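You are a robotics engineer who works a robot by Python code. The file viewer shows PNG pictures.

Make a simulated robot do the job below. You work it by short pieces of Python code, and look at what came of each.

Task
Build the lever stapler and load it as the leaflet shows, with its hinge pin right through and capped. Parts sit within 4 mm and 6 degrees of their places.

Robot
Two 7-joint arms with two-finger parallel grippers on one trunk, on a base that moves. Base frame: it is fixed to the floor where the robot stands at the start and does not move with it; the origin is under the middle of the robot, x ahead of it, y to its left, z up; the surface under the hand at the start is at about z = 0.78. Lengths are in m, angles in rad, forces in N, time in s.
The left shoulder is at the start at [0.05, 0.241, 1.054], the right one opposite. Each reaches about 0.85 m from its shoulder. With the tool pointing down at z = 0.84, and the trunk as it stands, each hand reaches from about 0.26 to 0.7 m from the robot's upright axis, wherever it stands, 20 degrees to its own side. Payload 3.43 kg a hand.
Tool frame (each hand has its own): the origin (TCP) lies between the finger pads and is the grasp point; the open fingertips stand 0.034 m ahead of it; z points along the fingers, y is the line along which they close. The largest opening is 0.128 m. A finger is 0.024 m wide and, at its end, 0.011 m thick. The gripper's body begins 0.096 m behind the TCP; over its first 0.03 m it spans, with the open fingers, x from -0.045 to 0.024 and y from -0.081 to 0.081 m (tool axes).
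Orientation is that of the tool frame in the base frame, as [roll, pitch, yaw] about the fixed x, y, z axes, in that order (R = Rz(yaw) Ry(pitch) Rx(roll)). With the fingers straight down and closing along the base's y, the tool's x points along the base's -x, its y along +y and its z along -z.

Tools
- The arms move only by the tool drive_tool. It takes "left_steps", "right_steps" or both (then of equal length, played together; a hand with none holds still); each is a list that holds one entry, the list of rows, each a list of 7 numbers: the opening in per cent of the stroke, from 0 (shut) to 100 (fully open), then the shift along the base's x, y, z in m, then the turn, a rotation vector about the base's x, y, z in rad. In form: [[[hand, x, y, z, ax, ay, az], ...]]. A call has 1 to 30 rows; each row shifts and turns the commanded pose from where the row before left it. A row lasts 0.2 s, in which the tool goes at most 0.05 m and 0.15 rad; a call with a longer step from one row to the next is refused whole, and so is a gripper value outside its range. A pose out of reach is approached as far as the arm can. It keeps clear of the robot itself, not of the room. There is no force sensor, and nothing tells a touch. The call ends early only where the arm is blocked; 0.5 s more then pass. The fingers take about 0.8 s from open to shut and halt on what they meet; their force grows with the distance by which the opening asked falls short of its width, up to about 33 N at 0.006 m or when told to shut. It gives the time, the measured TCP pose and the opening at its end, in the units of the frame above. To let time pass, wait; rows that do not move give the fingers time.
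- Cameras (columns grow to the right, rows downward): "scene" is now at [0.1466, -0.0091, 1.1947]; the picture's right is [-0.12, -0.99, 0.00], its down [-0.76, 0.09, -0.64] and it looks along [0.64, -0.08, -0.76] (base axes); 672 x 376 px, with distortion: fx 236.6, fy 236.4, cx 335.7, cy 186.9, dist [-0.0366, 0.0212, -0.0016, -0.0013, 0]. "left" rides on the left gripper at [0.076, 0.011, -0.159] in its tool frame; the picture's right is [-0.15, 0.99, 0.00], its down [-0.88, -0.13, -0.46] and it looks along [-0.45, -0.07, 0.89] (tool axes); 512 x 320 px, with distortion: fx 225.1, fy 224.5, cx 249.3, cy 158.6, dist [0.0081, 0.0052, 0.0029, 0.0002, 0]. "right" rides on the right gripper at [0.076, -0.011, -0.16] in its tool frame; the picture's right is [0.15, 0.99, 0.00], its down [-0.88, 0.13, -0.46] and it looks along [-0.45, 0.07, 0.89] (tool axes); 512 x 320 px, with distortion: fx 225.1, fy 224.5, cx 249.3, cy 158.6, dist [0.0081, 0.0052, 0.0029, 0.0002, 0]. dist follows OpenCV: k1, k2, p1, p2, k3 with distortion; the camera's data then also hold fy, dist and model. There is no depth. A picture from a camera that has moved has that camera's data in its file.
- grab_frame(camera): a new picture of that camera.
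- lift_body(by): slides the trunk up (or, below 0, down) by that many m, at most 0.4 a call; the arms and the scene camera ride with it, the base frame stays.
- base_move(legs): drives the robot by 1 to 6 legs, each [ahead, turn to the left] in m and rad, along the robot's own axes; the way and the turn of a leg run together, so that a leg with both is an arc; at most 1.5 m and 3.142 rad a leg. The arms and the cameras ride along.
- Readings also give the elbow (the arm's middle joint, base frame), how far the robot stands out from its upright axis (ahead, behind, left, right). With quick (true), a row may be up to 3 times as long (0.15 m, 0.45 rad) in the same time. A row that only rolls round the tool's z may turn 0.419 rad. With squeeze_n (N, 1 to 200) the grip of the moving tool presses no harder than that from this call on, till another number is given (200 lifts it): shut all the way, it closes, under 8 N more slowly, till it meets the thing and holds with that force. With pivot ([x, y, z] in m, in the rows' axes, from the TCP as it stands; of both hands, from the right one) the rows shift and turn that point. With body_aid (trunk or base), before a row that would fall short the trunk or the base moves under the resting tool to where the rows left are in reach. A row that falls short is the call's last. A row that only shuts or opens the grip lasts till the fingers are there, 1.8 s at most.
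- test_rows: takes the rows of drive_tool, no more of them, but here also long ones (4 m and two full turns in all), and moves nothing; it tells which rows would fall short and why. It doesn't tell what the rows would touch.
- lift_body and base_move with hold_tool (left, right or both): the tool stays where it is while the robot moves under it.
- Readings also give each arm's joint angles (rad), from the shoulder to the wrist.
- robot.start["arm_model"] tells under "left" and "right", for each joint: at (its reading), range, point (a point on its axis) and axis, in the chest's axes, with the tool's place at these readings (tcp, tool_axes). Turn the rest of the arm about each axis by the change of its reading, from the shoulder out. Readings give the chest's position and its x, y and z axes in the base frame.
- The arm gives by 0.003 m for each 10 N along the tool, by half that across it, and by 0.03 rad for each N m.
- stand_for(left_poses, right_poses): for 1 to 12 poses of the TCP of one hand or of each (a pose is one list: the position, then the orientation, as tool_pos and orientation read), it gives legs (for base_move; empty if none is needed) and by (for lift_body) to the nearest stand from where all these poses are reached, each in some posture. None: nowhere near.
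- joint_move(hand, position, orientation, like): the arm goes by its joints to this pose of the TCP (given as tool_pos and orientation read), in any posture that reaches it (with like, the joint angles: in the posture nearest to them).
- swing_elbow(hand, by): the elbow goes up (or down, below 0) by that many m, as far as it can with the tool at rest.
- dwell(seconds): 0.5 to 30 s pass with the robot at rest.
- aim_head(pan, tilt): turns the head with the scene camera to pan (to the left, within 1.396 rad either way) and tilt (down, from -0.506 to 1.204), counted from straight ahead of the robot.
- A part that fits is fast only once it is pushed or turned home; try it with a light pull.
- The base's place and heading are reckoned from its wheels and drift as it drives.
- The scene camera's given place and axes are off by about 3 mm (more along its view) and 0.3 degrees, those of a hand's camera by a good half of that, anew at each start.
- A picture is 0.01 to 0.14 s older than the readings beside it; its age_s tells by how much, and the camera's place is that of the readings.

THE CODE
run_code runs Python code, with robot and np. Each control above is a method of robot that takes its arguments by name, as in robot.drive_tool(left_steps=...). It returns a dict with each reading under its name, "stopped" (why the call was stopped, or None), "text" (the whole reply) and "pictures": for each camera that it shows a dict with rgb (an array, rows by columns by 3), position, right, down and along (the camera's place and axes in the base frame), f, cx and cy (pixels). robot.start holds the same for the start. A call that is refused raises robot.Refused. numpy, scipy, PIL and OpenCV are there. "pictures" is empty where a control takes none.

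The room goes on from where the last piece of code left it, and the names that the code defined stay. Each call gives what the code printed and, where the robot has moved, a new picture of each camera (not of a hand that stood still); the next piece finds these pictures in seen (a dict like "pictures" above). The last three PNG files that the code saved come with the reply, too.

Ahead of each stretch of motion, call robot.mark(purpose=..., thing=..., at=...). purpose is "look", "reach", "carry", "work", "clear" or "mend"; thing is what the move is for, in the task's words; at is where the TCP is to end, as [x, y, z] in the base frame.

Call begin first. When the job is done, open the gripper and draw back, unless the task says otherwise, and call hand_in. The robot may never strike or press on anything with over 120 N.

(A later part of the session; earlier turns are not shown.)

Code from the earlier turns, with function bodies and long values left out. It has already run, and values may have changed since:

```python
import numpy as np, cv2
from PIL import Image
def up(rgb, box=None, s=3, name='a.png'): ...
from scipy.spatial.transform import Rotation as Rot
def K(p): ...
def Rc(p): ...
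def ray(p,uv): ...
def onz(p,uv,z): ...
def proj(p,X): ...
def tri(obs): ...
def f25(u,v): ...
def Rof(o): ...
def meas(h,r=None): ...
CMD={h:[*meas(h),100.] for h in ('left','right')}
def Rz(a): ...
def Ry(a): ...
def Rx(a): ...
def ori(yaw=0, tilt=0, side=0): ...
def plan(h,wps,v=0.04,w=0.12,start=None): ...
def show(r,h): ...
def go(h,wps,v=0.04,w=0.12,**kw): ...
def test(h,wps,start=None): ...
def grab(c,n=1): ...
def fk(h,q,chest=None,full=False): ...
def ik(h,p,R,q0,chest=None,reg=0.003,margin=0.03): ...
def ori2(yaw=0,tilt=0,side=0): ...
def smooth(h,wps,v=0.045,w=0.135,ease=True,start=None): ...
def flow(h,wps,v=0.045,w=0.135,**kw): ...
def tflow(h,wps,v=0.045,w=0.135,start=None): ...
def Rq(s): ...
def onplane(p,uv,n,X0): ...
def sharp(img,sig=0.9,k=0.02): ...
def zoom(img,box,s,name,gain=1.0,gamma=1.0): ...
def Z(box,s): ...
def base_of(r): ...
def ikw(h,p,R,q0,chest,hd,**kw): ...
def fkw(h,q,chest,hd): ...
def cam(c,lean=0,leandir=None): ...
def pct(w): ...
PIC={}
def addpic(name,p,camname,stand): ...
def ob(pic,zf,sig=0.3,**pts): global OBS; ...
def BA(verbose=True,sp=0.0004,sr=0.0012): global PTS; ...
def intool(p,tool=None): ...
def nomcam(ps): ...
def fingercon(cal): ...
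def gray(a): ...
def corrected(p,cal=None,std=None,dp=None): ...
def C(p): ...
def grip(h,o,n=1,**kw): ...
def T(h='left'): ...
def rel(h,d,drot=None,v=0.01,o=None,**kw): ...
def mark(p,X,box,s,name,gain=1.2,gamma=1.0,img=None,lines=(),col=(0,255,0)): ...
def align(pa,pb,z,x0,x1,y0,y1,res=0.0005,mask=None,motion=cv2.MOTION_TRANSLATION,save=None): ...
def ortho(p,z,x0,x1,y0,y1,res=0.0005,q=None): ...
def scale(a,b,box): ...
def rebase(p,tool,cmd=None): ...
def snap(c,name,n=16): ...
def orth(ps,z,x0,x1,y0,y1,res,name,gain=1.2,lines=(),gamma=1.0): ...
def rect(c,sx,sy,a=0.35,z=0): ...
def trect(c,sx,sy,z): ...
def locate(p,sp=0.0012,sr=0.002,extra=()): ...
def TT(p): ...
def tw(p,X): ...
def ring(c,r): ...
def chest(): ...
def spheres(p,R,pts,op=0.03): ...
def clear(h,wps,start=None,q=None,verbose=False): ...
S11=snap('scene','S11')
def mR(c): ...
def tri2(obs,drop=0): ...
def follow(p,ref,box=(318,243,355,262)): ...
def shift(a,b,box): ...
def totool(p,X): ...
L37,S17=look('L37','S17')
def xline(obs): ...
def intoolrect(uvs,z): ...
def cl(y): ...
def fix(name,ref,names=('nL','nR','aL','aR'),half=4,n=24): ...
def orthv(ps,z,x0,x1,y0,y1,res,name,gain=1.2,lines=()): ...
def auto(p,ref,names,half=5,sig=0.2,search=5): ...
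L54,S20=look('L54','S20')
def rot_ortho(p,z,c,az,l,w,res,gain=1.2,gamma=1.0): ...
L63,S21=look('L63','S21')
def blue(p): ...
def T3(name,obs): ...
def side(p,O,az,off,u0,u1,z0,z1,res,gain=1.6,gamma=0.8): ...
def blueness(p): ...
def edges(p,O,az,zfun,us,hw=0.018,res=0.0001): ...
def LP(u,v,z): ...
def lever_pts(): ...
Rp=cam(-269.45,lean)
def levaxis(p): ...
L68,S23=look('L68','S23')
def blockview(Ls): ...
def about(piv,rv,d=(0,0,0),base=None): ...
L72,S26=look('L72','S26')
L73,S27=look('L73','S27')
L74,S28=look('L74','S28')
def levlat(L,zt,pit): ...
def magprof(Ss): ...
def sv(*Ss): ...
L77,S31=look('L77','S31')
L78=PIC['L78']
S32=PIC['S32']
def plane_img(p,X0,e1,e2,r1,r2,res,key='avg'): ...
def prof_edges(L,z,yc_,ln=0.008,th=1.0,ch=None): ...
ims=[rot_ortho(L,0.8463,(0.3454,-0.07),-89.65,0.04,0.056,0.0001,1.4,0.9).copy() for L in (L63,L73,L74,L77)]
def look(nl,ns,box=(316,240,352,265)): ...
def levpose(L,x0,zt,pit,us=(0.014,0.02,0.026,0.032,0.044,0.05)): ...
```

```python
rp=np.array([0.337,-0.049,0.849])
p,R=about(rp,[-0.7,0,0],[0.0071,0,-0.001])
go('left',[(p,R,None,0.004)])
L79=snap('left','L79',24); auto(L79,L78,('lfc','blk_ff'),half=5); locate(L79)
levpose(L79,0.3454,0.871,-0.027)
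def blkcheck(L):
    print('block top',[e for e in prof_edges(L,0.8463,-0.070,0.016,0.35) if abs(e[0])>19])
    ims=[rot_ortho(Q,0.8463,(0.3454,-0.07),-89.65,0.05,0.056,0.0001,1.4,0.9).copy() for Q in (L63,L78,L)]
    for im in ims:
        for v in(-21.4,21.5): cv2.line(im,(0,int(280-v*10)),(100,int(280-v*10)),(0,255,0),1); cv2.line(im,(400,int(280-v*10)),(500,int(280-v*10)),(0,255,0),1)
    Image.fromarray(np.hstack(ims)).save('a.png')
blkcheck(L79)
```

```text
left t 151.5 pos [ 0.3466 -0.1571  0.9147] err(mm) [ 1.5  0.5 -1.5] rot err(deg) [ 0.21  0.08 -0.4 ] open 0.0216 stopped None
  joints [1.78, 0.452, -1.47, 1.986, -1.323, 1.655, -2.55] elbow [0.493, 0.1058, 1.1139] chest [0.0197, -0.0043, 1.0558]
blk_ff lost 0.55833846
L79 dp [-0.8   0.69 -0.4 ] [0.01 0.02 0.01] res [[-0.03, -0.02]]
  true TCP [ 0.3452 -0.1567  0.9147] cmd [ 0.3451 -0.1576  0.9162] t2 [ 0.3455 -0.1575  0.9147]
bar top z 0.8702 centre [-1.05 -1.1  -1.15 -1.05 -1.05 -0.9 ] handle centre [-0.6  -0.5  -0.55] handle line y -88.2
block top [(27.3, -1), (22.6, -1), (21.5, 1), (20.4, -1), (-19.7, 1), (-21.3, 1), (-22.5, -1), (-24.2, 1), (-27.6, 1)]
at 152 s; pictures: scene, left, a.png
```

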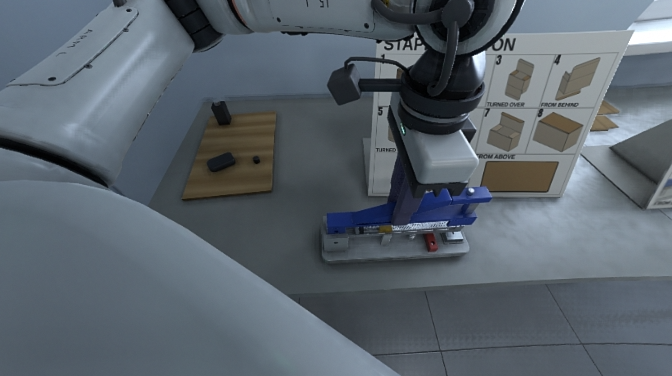

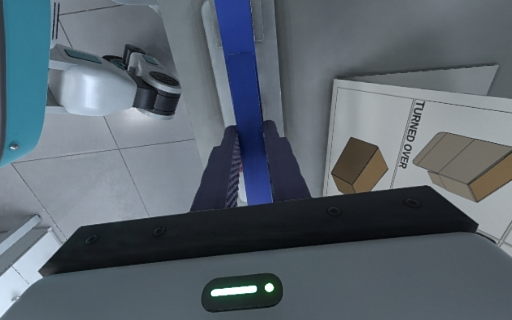

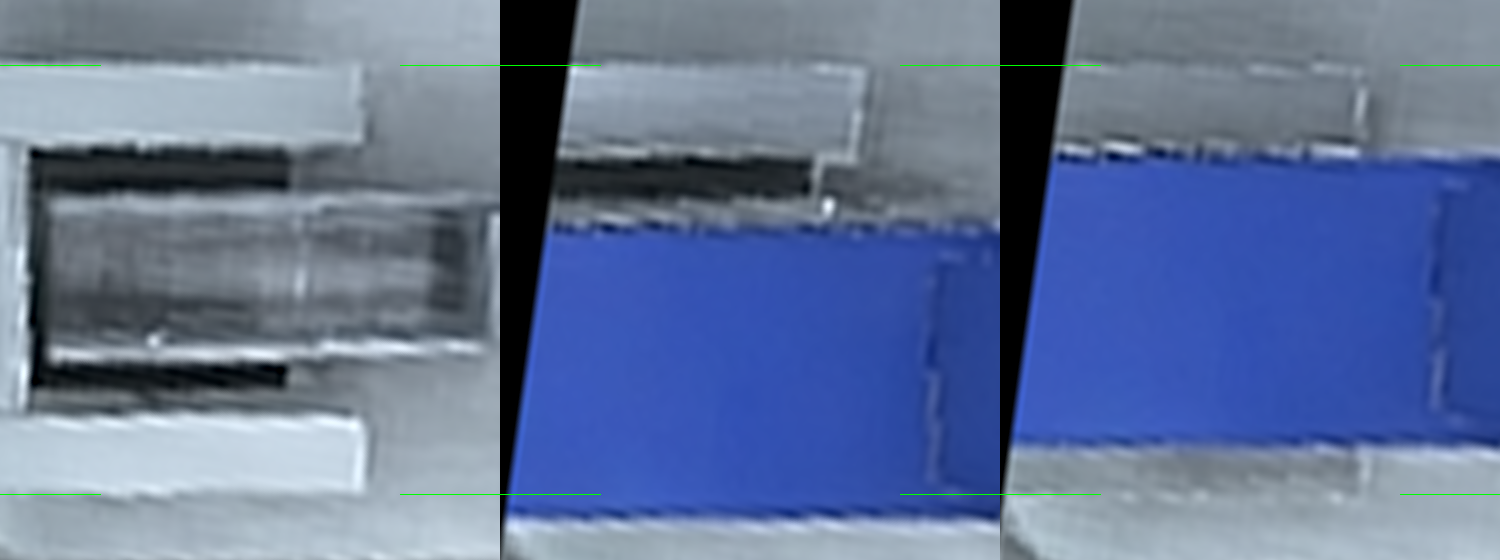

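```python
robot.mark(purpose='carry',thing='lever',at=[0.3462,-0.157,0.892])
go('left',[(CMD['left'][0]+[0.0003,0,-0.0005],None,None,0.002),(CMD['left'][0]+[0.0003,0,-0.003],None,None,0.003)])
L80=snap('left','L80',24); auto(L80,L79,('lfc','blk_ff'),half=5); locate(L80)
levpose(L80,0.3454,0.868,-0.027); blkcheck(L80)
```

```text
left t 152.2 pos [ 0.3457 -0.1573  0.9126] err(mm) [ 0.3  0.3 -0.6] rot err(deg) [ 0.5  0.2 -0.4] open 0.0216 stopped None
  joints [1.777, 0.449, -1.475, 1.983, -1.325, 1.656, -2.55] elbow [0.4937, 0.106, 1.1166] chest [0.0197, -0.0043, 1.0558]
L80 dp [-0.26  0.57 -0.31] [ 0.06 -0.02  0.1 ] res [[0.06, -0.17], [-0.05, 0.11]]
  true TCP [ 0.3454 -0.1569  0.9122] cmd [ 0.3454 -0.1576  0.9132] t2 [ 0.3463 -0.1573  0.9125]
bar top z 0.8684 centre [-1.   -1.05 -1.05 -0.95 -1.   -0.8 ] handle centre [-0.25 -0.15 -0.1 ] handle line y -88.1
block top [(27.2, -1), (22.5, -1), (21.4, 1), (20.4, -1), (-19.4, 1), (-21.2, 1), (-22.3, -1), (-24.2, 1), (-27.5, 1)]
at 152 s; pictures: scene, a.png
```

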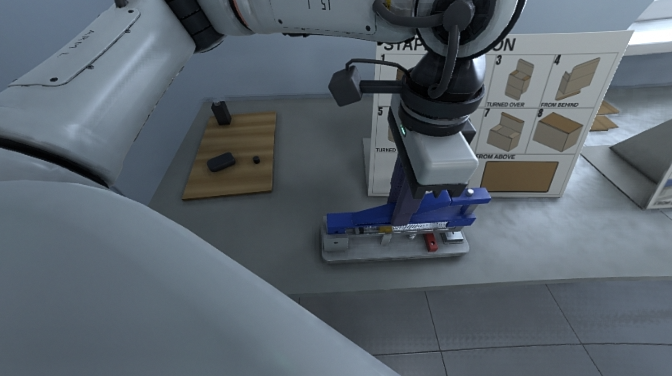

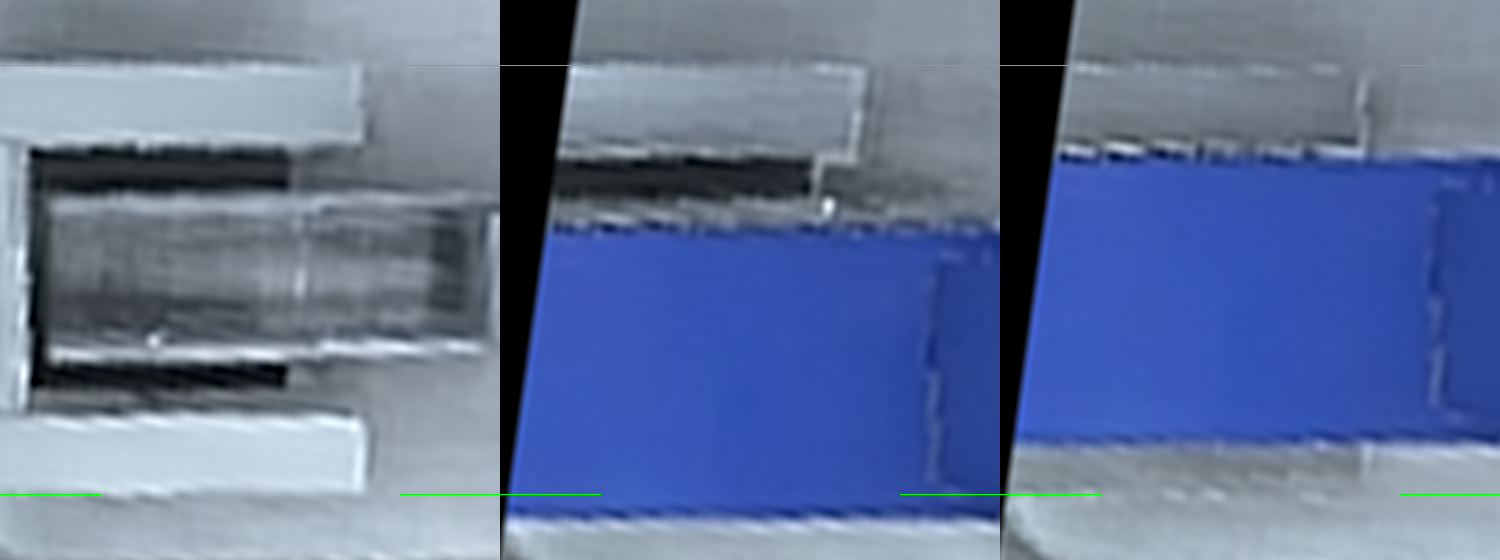

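```python
go('left',[(CMD['left'][0]+[0.0002,0,0.0013],None,None,0.002),(CMD['left'][0]+[0.0007,0,0.0013],None,None,0.001)])
L81=snap('left','L81',24); auto(L81,L80,('lfc','blk_ff'),half=5); locate(L81)
levpose(L81,0.3454,0.869,-0.027); blkcheck(L81)
```

```text
left t 152.8 pos [ 0.3457 -0.1559  0.9124] err(mm) [-0.4  1.7 -2.1] rot err(deg) [ 0.15  0.02 -0.4 ] open 0.0216 stopped None
  joints [1.777, 0.454, -1.473, 1.988, -1.328, 1.653, -2.552] elbow [0.4952, 0.1055, 1.1141] chest [0.0197, -0.0042, 1.0557]
L81 dp [-0.33 -0.7   1.04] [ 0.05 -0.09  0.14] res [[0.23, -0.17], [-0.17, 0.15]]
  true TCP [ 0.3454 -0.1566  0.9134] cmd [ 0.3461 -0.1576  0.9145] t2 [ 0.348  -0.1562  0.9126]
bar top z 0.8695 centre [-0.7  -0.75 -0.75 -0.75 -0.75 -0.6 ] handle centre [-0.4  -0.25 -0.3 ] handle line y -87.9
block top [(22.2, -1), (21.1, 1), (19.9, -1), (-19.2, 1), (-20.6, -1), (-21.7, 1), (-22.8, -1), (-25.1, 1)]
at 153 s; pictures: scene, a.png
```

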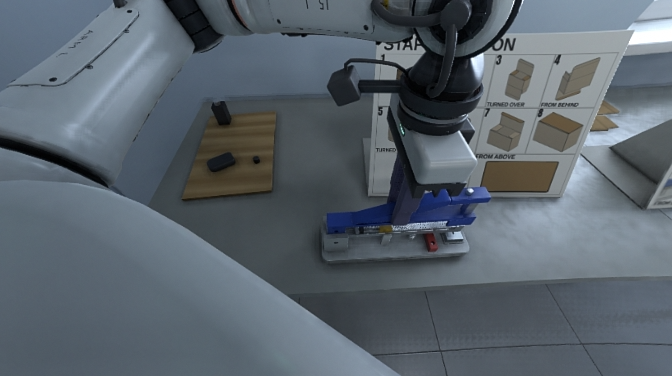

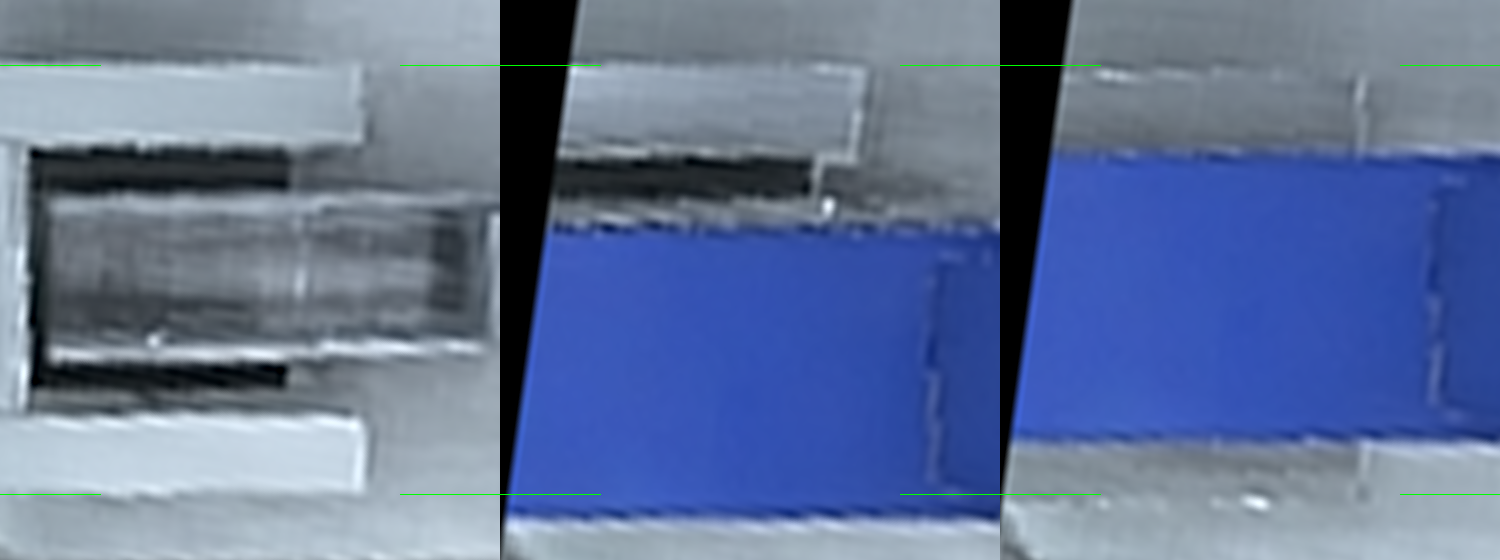

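```python
go('left',[(CMD['left'][0]+[0,0,-0.0032],None,None,0.002)])
L82=snap('left','L82',24); auto(L82,L81,('lfc','blk_ff'),half=5); locate(L82)
levpose(L82,0.3454,0.866,-0.027); blkcheck(L82)
```

```text
left t 153.5 pos [ 0.3473 -0.1567  0.9101] err(mm) [ 1.2  0.9 -1.2] rot err(deg) [ 0.15  0.02 -0.4 ] open 0.0216 stopped None
  joints [1.772, 0.456, -1.477, 1.991, -1.333, 1.649, -2.552] elbow [0.4969, 0.1058, 1.1155] chest [0.0198, -0.0042, 1.0558]
L82 dp [-1.51  0.72  0.93] [ 0.03 -0.06  0.09] res [[0.16, -0.05], [-0.15, 0.04]]
  true TCP [ 0.3453 -0.1564  0.9113] cmd [ 0.3461 -0.1576  0.9113] t2 [ 0.3489 -0.1571  0.9101]
bar top z 0.8671 centre [-1.   -1.05 -1.05 -0.95 -0.95 -0.85] handle centre [-0.4  -0.25 -0.2 ] handle line y -87.9
block top [(21.9, -1), (20.8, 1), (19.6, -1), (-19.2, 1), (-22.5, 1), (-23.6, -1), (-25.6, 1)]
at 154 s; pictures: scene, a.png
```

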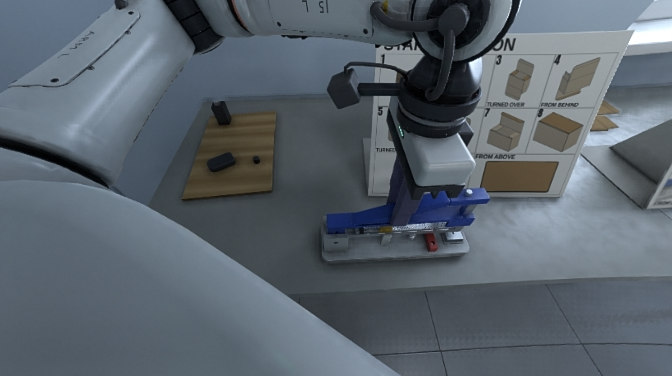

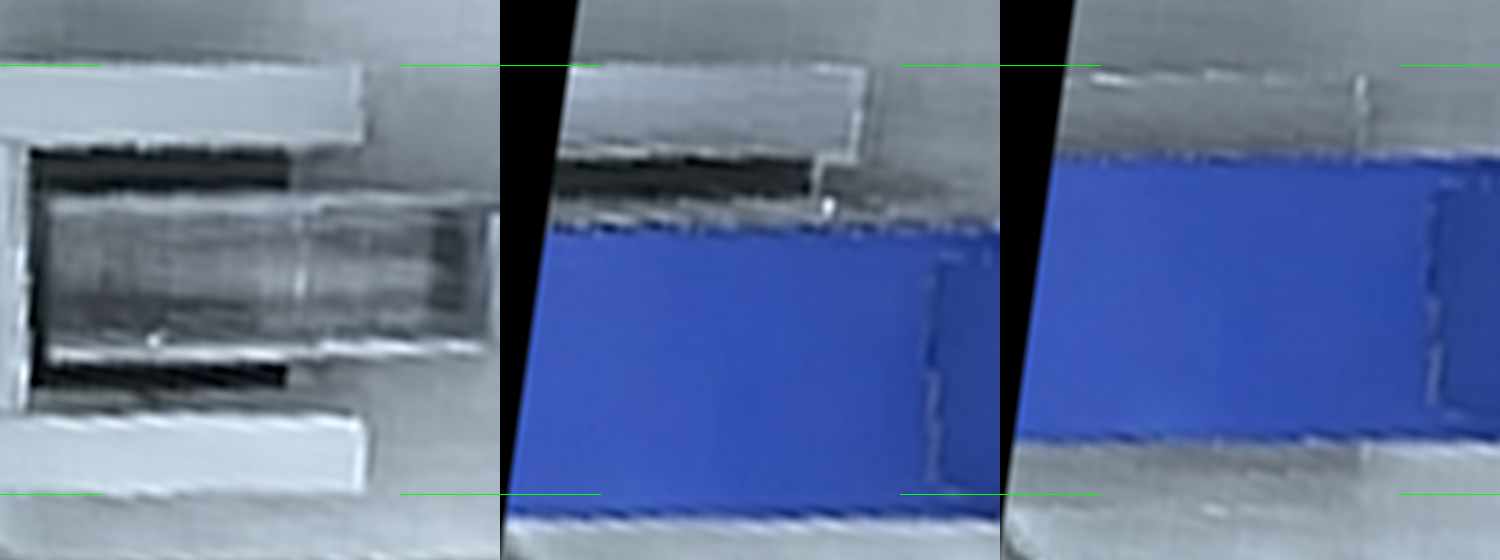

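```python
go('left',[(CMD['left'][0]+[-0.00005,0,-0.0045],None,None,0.0015)])
L83,S33=look('L83','S33'); auto(L83,L79,('lfc','blk_ff'),half=5); locate(L83)
levpose(L83,0.3454,0.862,-0.027); blkcheck(L83); sv(S31,S33)
```

```text
left t 154.7 pos [ 0.3471 -0.1557  0.9058] err(mm) [ 1.1  1.9 -1. ] rot err(deg) [-0.19 -0.1  -0.46] open 0.0216 stopped None
  joints [1.763, 0.459, -1.482, 2.004, -1.349, 1.639, -2.546] elbow [0.4945, 0.11, 1.1123] chest [0.0198, -0.0041, 1.0558]
L83 dp [-1.15  0.25 -0.1 ] [ 0.02 -0.    0.05] res [[0.03, -0.06], [-0.05, 0.04]]
  true TCP [ 0.3456 -0.1564  0.9058] cmd [ 0.346  -0.1576  0.9068] t2 [ 0.3473 -0.156   0.9057]
bar top z 0.8611 centre [-0.65 -0.65 -0.65 -0.6  -0.6  -0.45] handle centre [-0.25 -0.15 -0.1 ] handle line y -88.0
block top [(22.5, -1), (21.4, 1), (20.3, -1), (-21.3, 1), (-24.6, 1)]
at 155 s; pictures: scene, left, a.png, b.png
```

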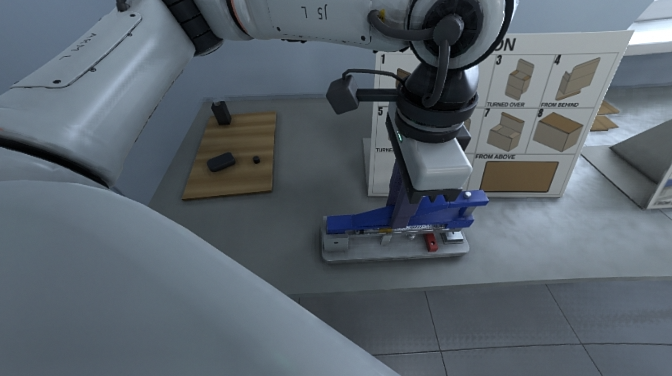

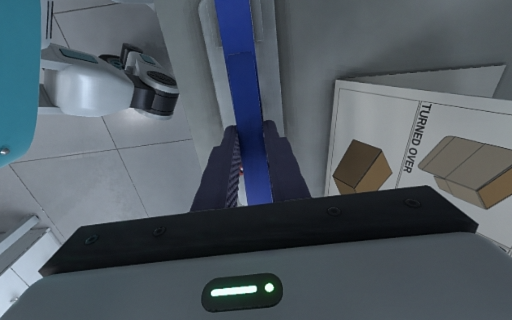

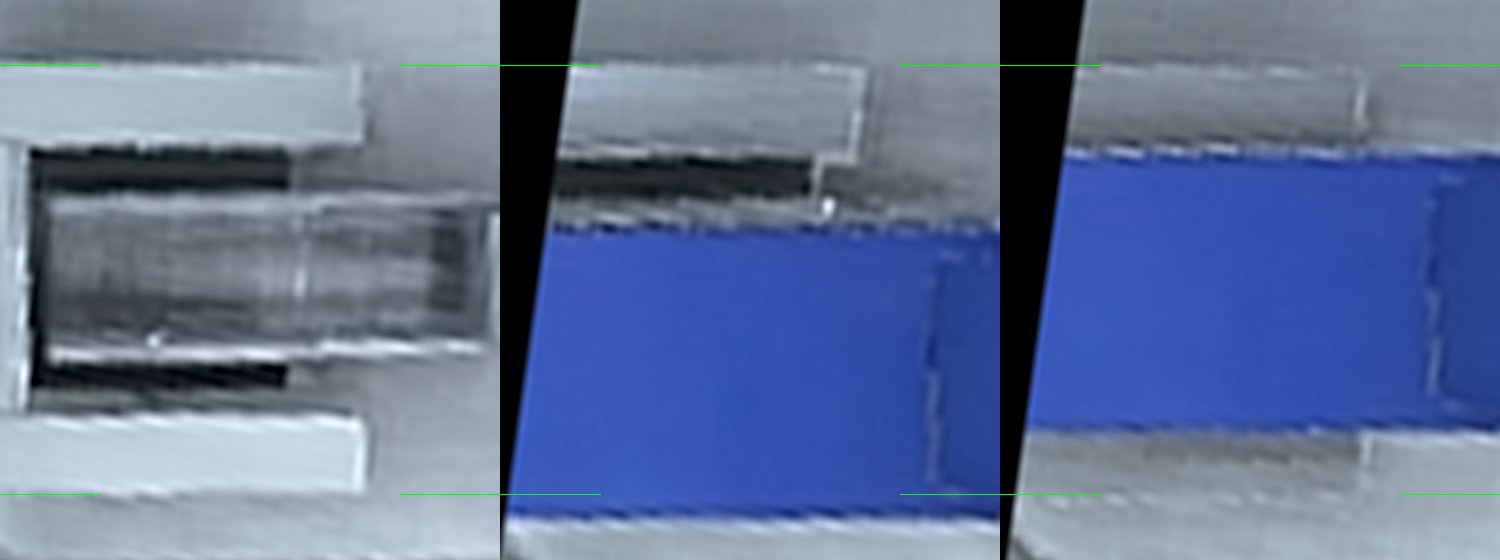

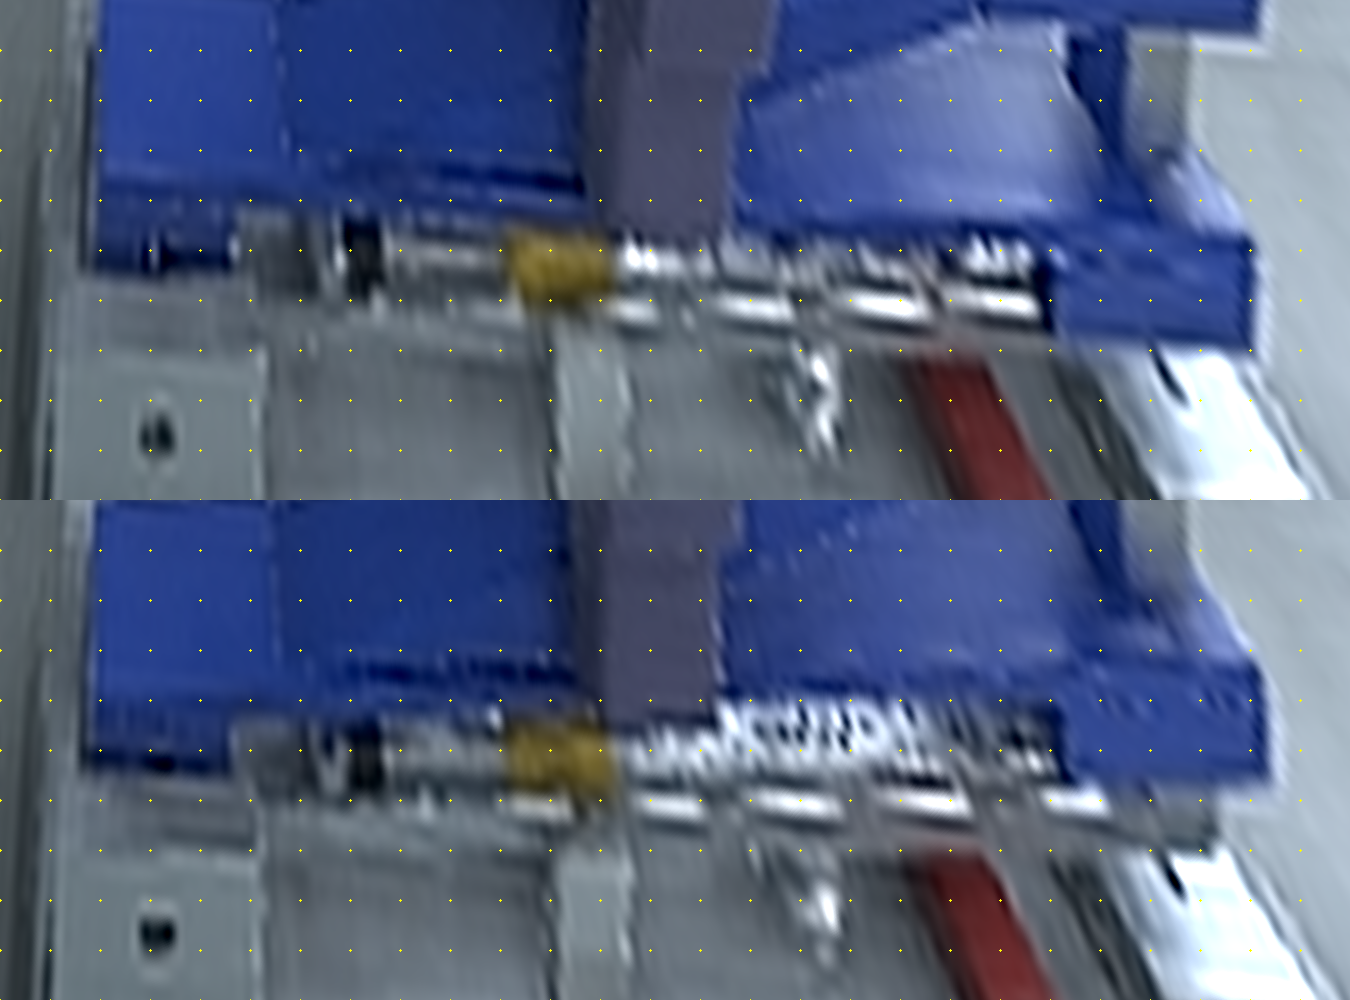

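```python
rp=np.array([0.3456,-0.061,0.845])
pa,Ra=about(rp,[0,0,0.25],[0,0,-0.002]); pb,Rb=about(rp,[0.3,0,0.25],[0,0,-0.007])
go('left',[(pa,Ra,None,0.002),(pb,Rb,None,0.002)])
L84,S34=look('L84','S34'); auto(L84,L79,('lfc','blk_ff'),half=5); locate(L84)
levpose(L84,0.3454,0.854,-0.02); magprof((S23,S33,S34)); sv(S33,S34)
print('block top',[e for e in prof_edges(L84,0.8463,-0.070,0.016,0.35) if abs(e[0])>19])
```

```text
left t 155.9 pos [ 0.3476 -0.1558  0.8987] err(mm) [ 1.2  2.1 -0.6] rot err(deg) [-0.43 -0.04 -0.19] open 0.0216 stopped None
  joints [1.752, 0.461, -1.492, 2.007, -1.363, 1.63, -2.539] elbow [0.4961, 0.1073, 1.1084] chest [0.0198, -0.0042, 1.0558]
blk_ff cc 0.692673
L84 dp [-1.09 -0.2  -0.35] [0.02 0.01 0.05] res [[0.01, -0.07], [-0.03, 0.05]]
  true TCP [ 0.3465 -0.156   0.8984] cmd [ 0.3464 -0.1579  0.8993] t2 [ 0.3474 -0.1567  0.8985]
bar top z 0.8539 centre [-0.25 -0.25 -0.2  -0.15 -0.1   0.05] handle centre [0.8  0.95 1.1 ] handle line y -87.5
block top [(22.7, -1), (21.5, 1), (20.5, -1), (19.5, 1), (-20.7, 1), (-21.8, -1), (-24.0, 1), (-27.2, 1)]
at 156 s; pictures: scene, left, a.png, b.png
```

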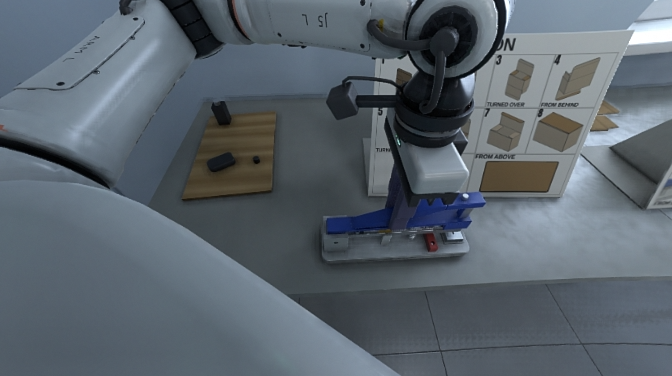

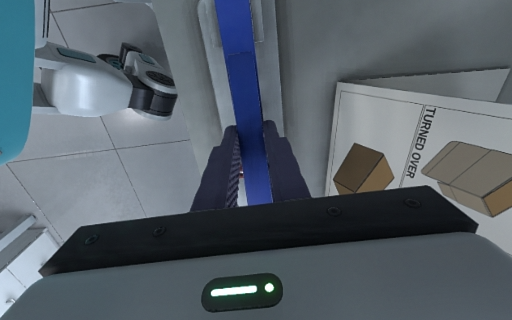

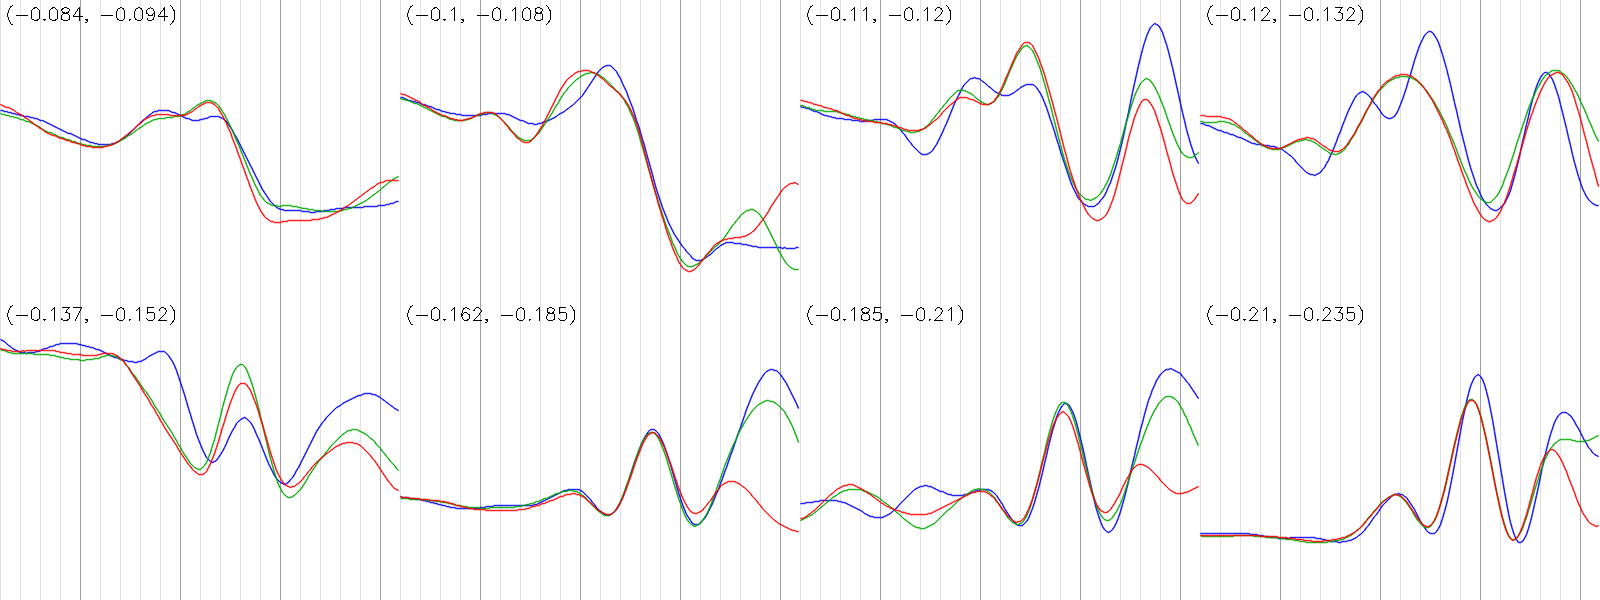

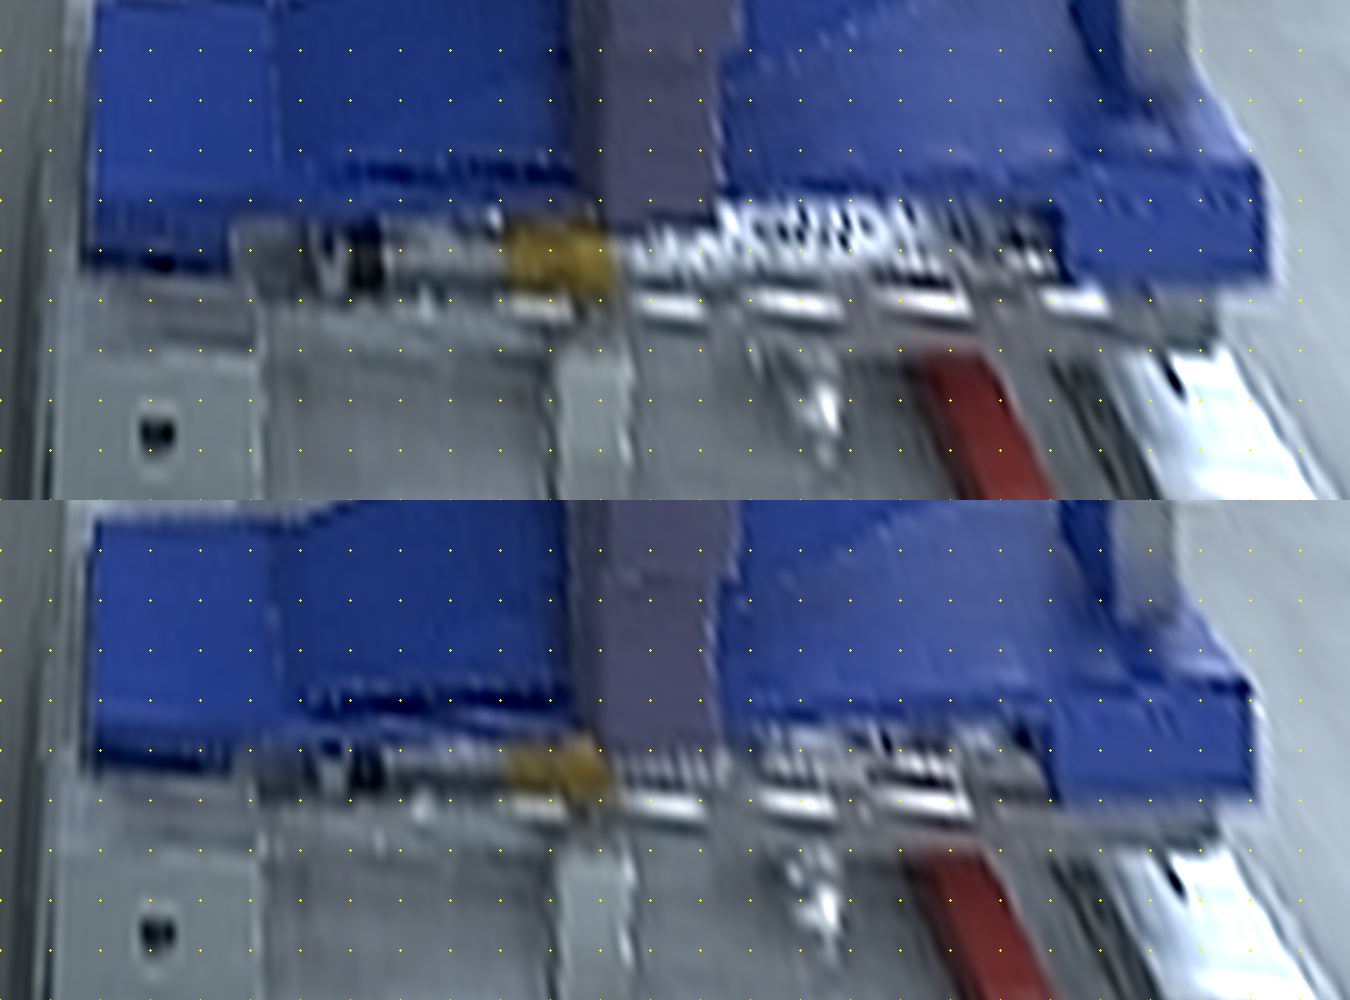

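```python
rp=np.array([0.3456,-0.061,0.838])
pb,Rb=about(rp,[1.0,0,0],[0,0,-0.002])
go('left',[(pb,Rb,None,0.0015)],w=0.008)
L85,S35=look('L85','S35'); auto(L85,L84,('lfc','blk_ff'),half=5); locate(L85)
levpose(L85,0.3454,0.852,-0.01); magprof((S23,S34,S35)); sv(S34,S35)
print('block top',[e for e in prof_edges(L85,0.8463,-0.070,0.016,0.35) if abs(e[0])>19])
```

```text
left t 157.0 pos [ 0.3466 -0.1576  0.8954] err(mm) [ 0.2  1.4 -0.2] rot err(deg) [-0.11 -0.01 -0.19] open 0.0216 stopped None
  joints [1.745, 0.44, -1.503, 1.983, -1.365, 1.639, -2.545] elbow [0.496, 0.1018, 1.1059] chest [0.0197, -0.0042, 1.0558]
blk_ff cc 0.7390711
L85 dp [-0.11 -0.15 -0.62] [ 0.    0.03 -0.01] res [[-0.06, -0.02], [0.04, 0.01]]
  true TCP [ 0.3466 -0.1585  0.8945] cmd [ 0.3464 -0.159   0.8956] t2 [ 0.3474 -0.1583  0.8944]
bar top z 0.8521 centre [-0.25 -0.25 -0.2  -0.15 -0.1   0.05] handle centre [0.9  1.15 1.25] handle line y -88.9
block top [(25.2, -1), (22.7, -1), (21.4, 1), (20.3, -1), (-21.7, -1), (-24.2, 1), (-27.2, 1)]
at 157 s; pictures: scene, left, a.png, b.png
```

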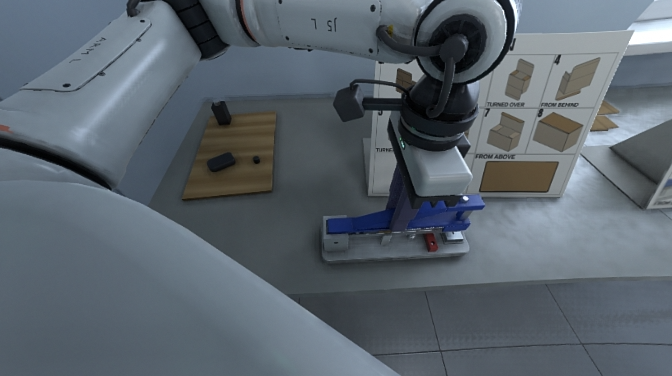

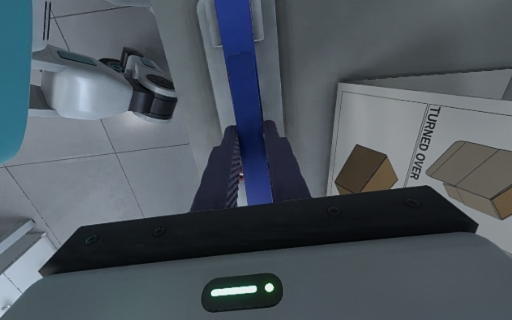

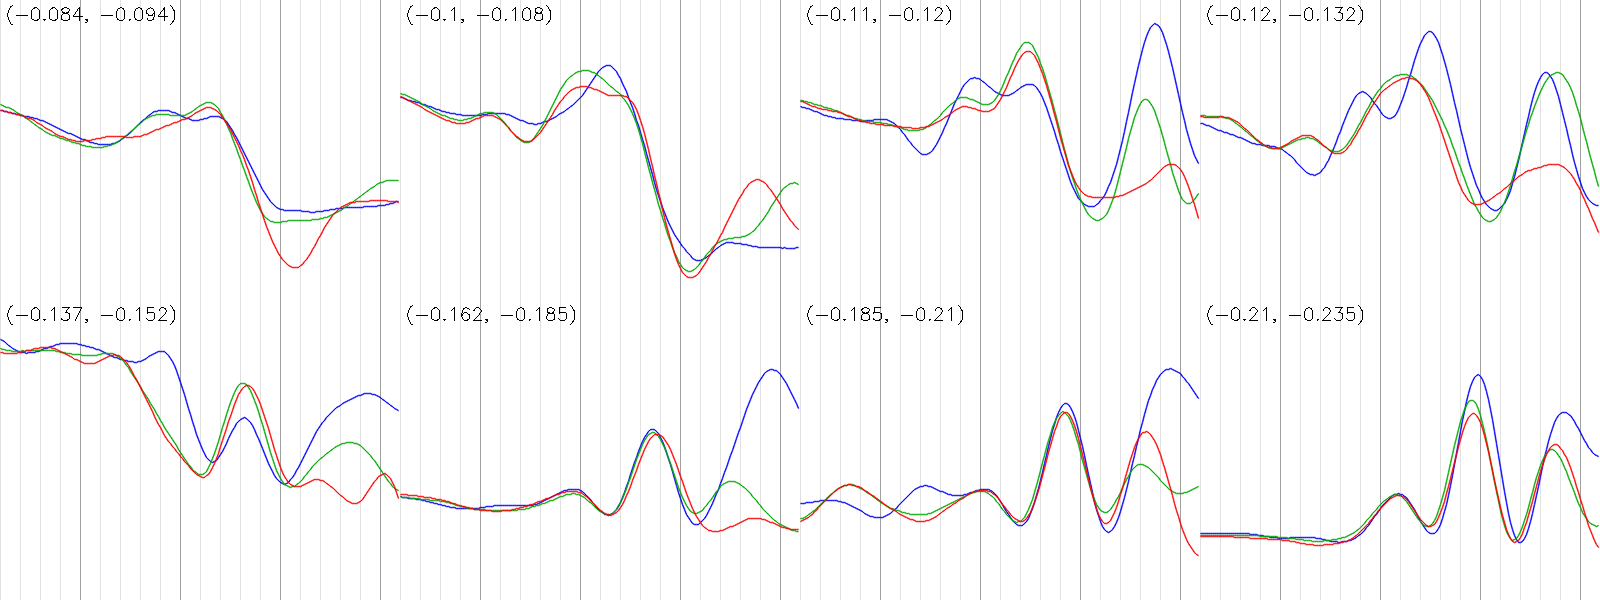

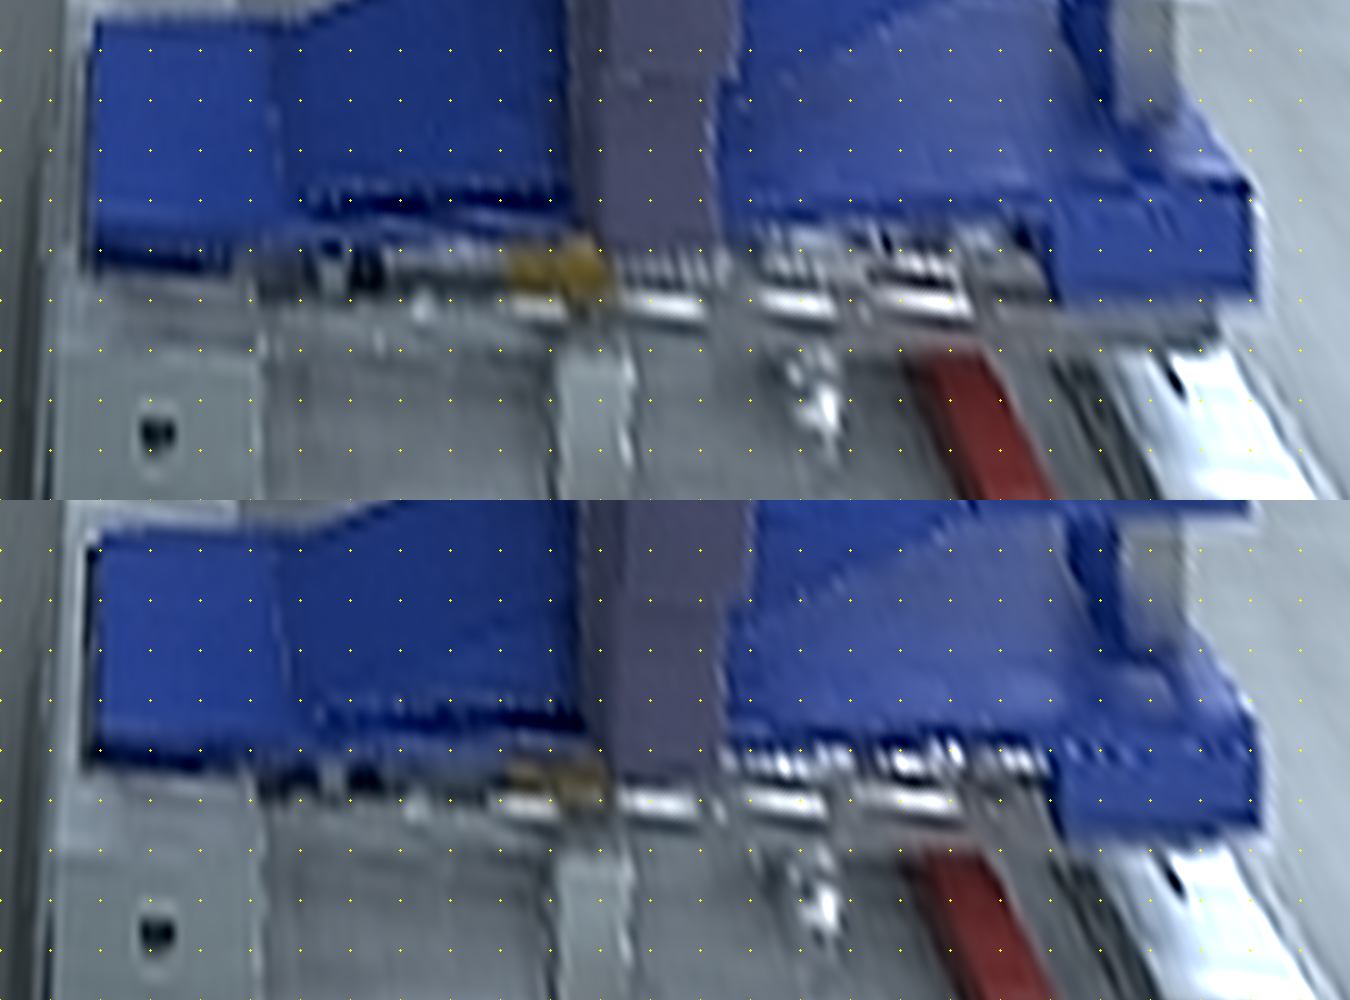

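```python
S12=PIC['S12']; S13=PIC['S13']
a=zoom(S12['sh'],(324,204,356,250),20,'a.png',1.5,0.85); b=zoom(S12['avg'],(324,204,356,250),20,'a.png',1.5,0.85)
Image.fromarray(np.hstack([a,b])).save('a.png')
ims=[side(S,[0.3456,-0.04],-89.65,off,0,0.05,z0,z0+0.04,0.0001,1.6,0.85) for S,off,z0 in ((S20,0.0066,0.815),(S21,0.0066,0.815),(S17,0.0066,0.815))]
ims2=[side(S,[0.3456,-0.04],-89.65,off,0,0.05,z0,z0+0.04,0.0001,1.6,0.85) for S,off,z0 in ((S20,-0.0214,0.815),(S11,0.0133,0.815),(S23,-0.012,0.84))]
Image.fromarray(np.vstack([np.hstack(ims),np.hstack(ims2)])).save('b.png')
```

```text
at 157 s; pictures: a.png, b.png
```

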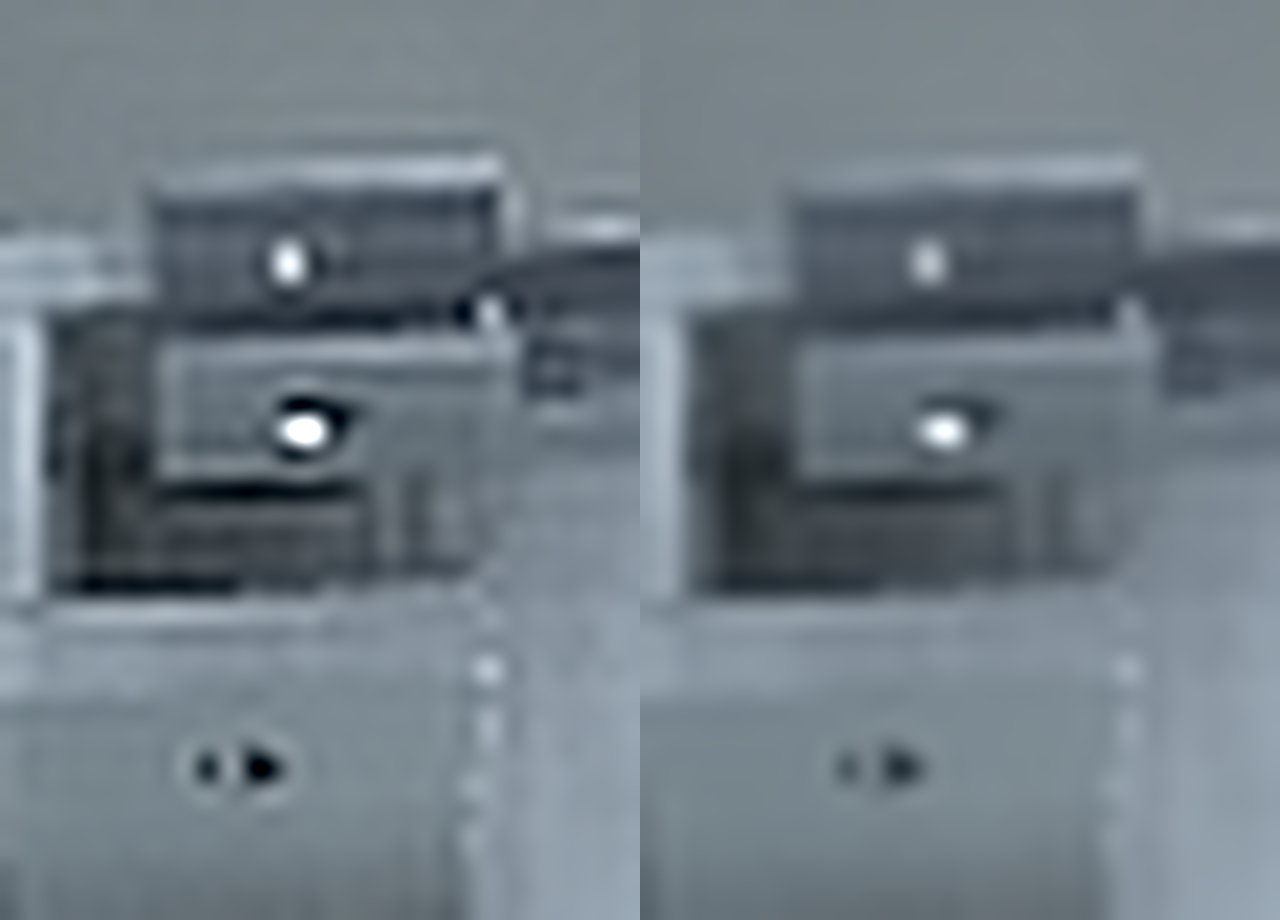

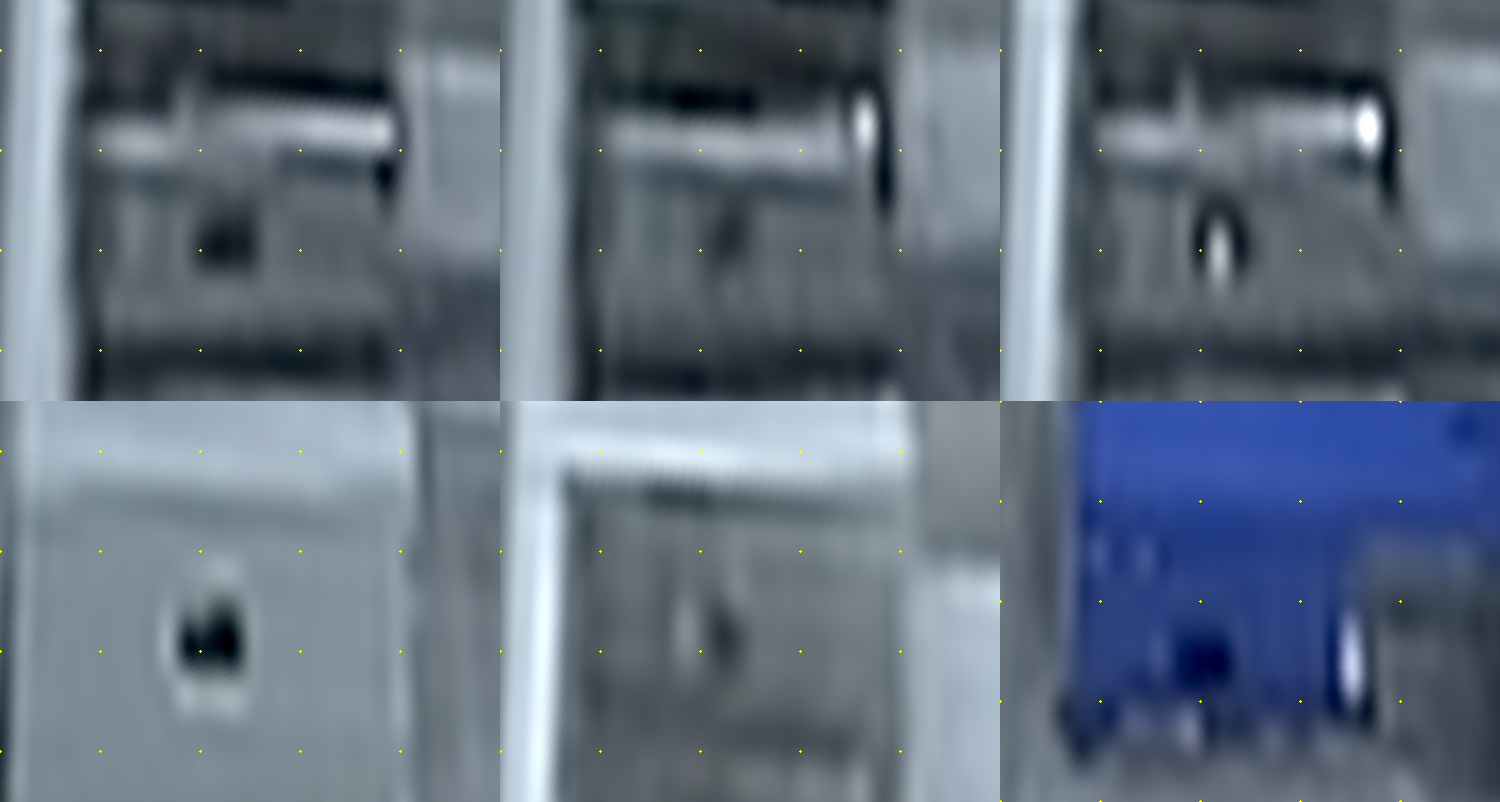

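```python
rp=np.array([0.3456,-0.061,0.85])
pa,Ra=about(rp,[0.3,0,-0.1],[0,0.001,-0.001]); pb,Rb=about(rp,[0.55,0,-0.15],[0,0.0014,-0.0028])
go('left',[(pa,Ra,None,0.0012),(pb,Rb,None,0.0012)],w=0.008)
L86,S36=look('L86','S36'); auto(L86,L85,('lfc','blk_ff'),half=5); locate(L86)
levpose(L86,0.3454,0.8495,0.0); magprof((S23,S35,S36)); sv(S35,S36); blkcheck(L86)
magprof((S23,S35,S36)); Image.open('a.png').save('c.png'); blkcheck(L86)
```

```text
left t 158.0 pos [ 0.3462 -0.1572  0.8907] err(mm) [ 0.   0.8 -1.1] rot err(deg) [-0.03 -0.06 -0.22] open 0.0216 stopped None
  joints [1.742, 0.433, -1.51, 1.981, -1.367, 1.642, -2.543] elbow [0.4946, 0.0982, 1.1057] chest [0.0198, -0.0042, 1.0558]
L86 dp [-0.3  -0.15  0.21] [-0.02  0.01 -0.03] res [[-0.02, 0.07], [0.0, -0.04]]
  true TCP [ 0.346  -0.1578  0.8911] cmd [ 0.3462 -0.158   0.8918] t2 [ 0.3472 -0.157   0.8916]
bar top z 0.8492 centre [-0.45 -0.45 -0.5  -0.35 -0.3  -0.2 ] handle centre [0.25 0.5  0.5 ] handle line y -87.9
block top [(25.4, -1), (21.5, 1), (20.4, -1), (-21.5, -1), (-24.3, 1), (-27.4, 1)]
block top [(25.4, -1), (21.5, 1), (20.4, -1), (-21.5, -1), (-24.3, 1), (-27.4, 1)]
at 158 s; pictures: scene, left, b.png, c.png, a.png
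```

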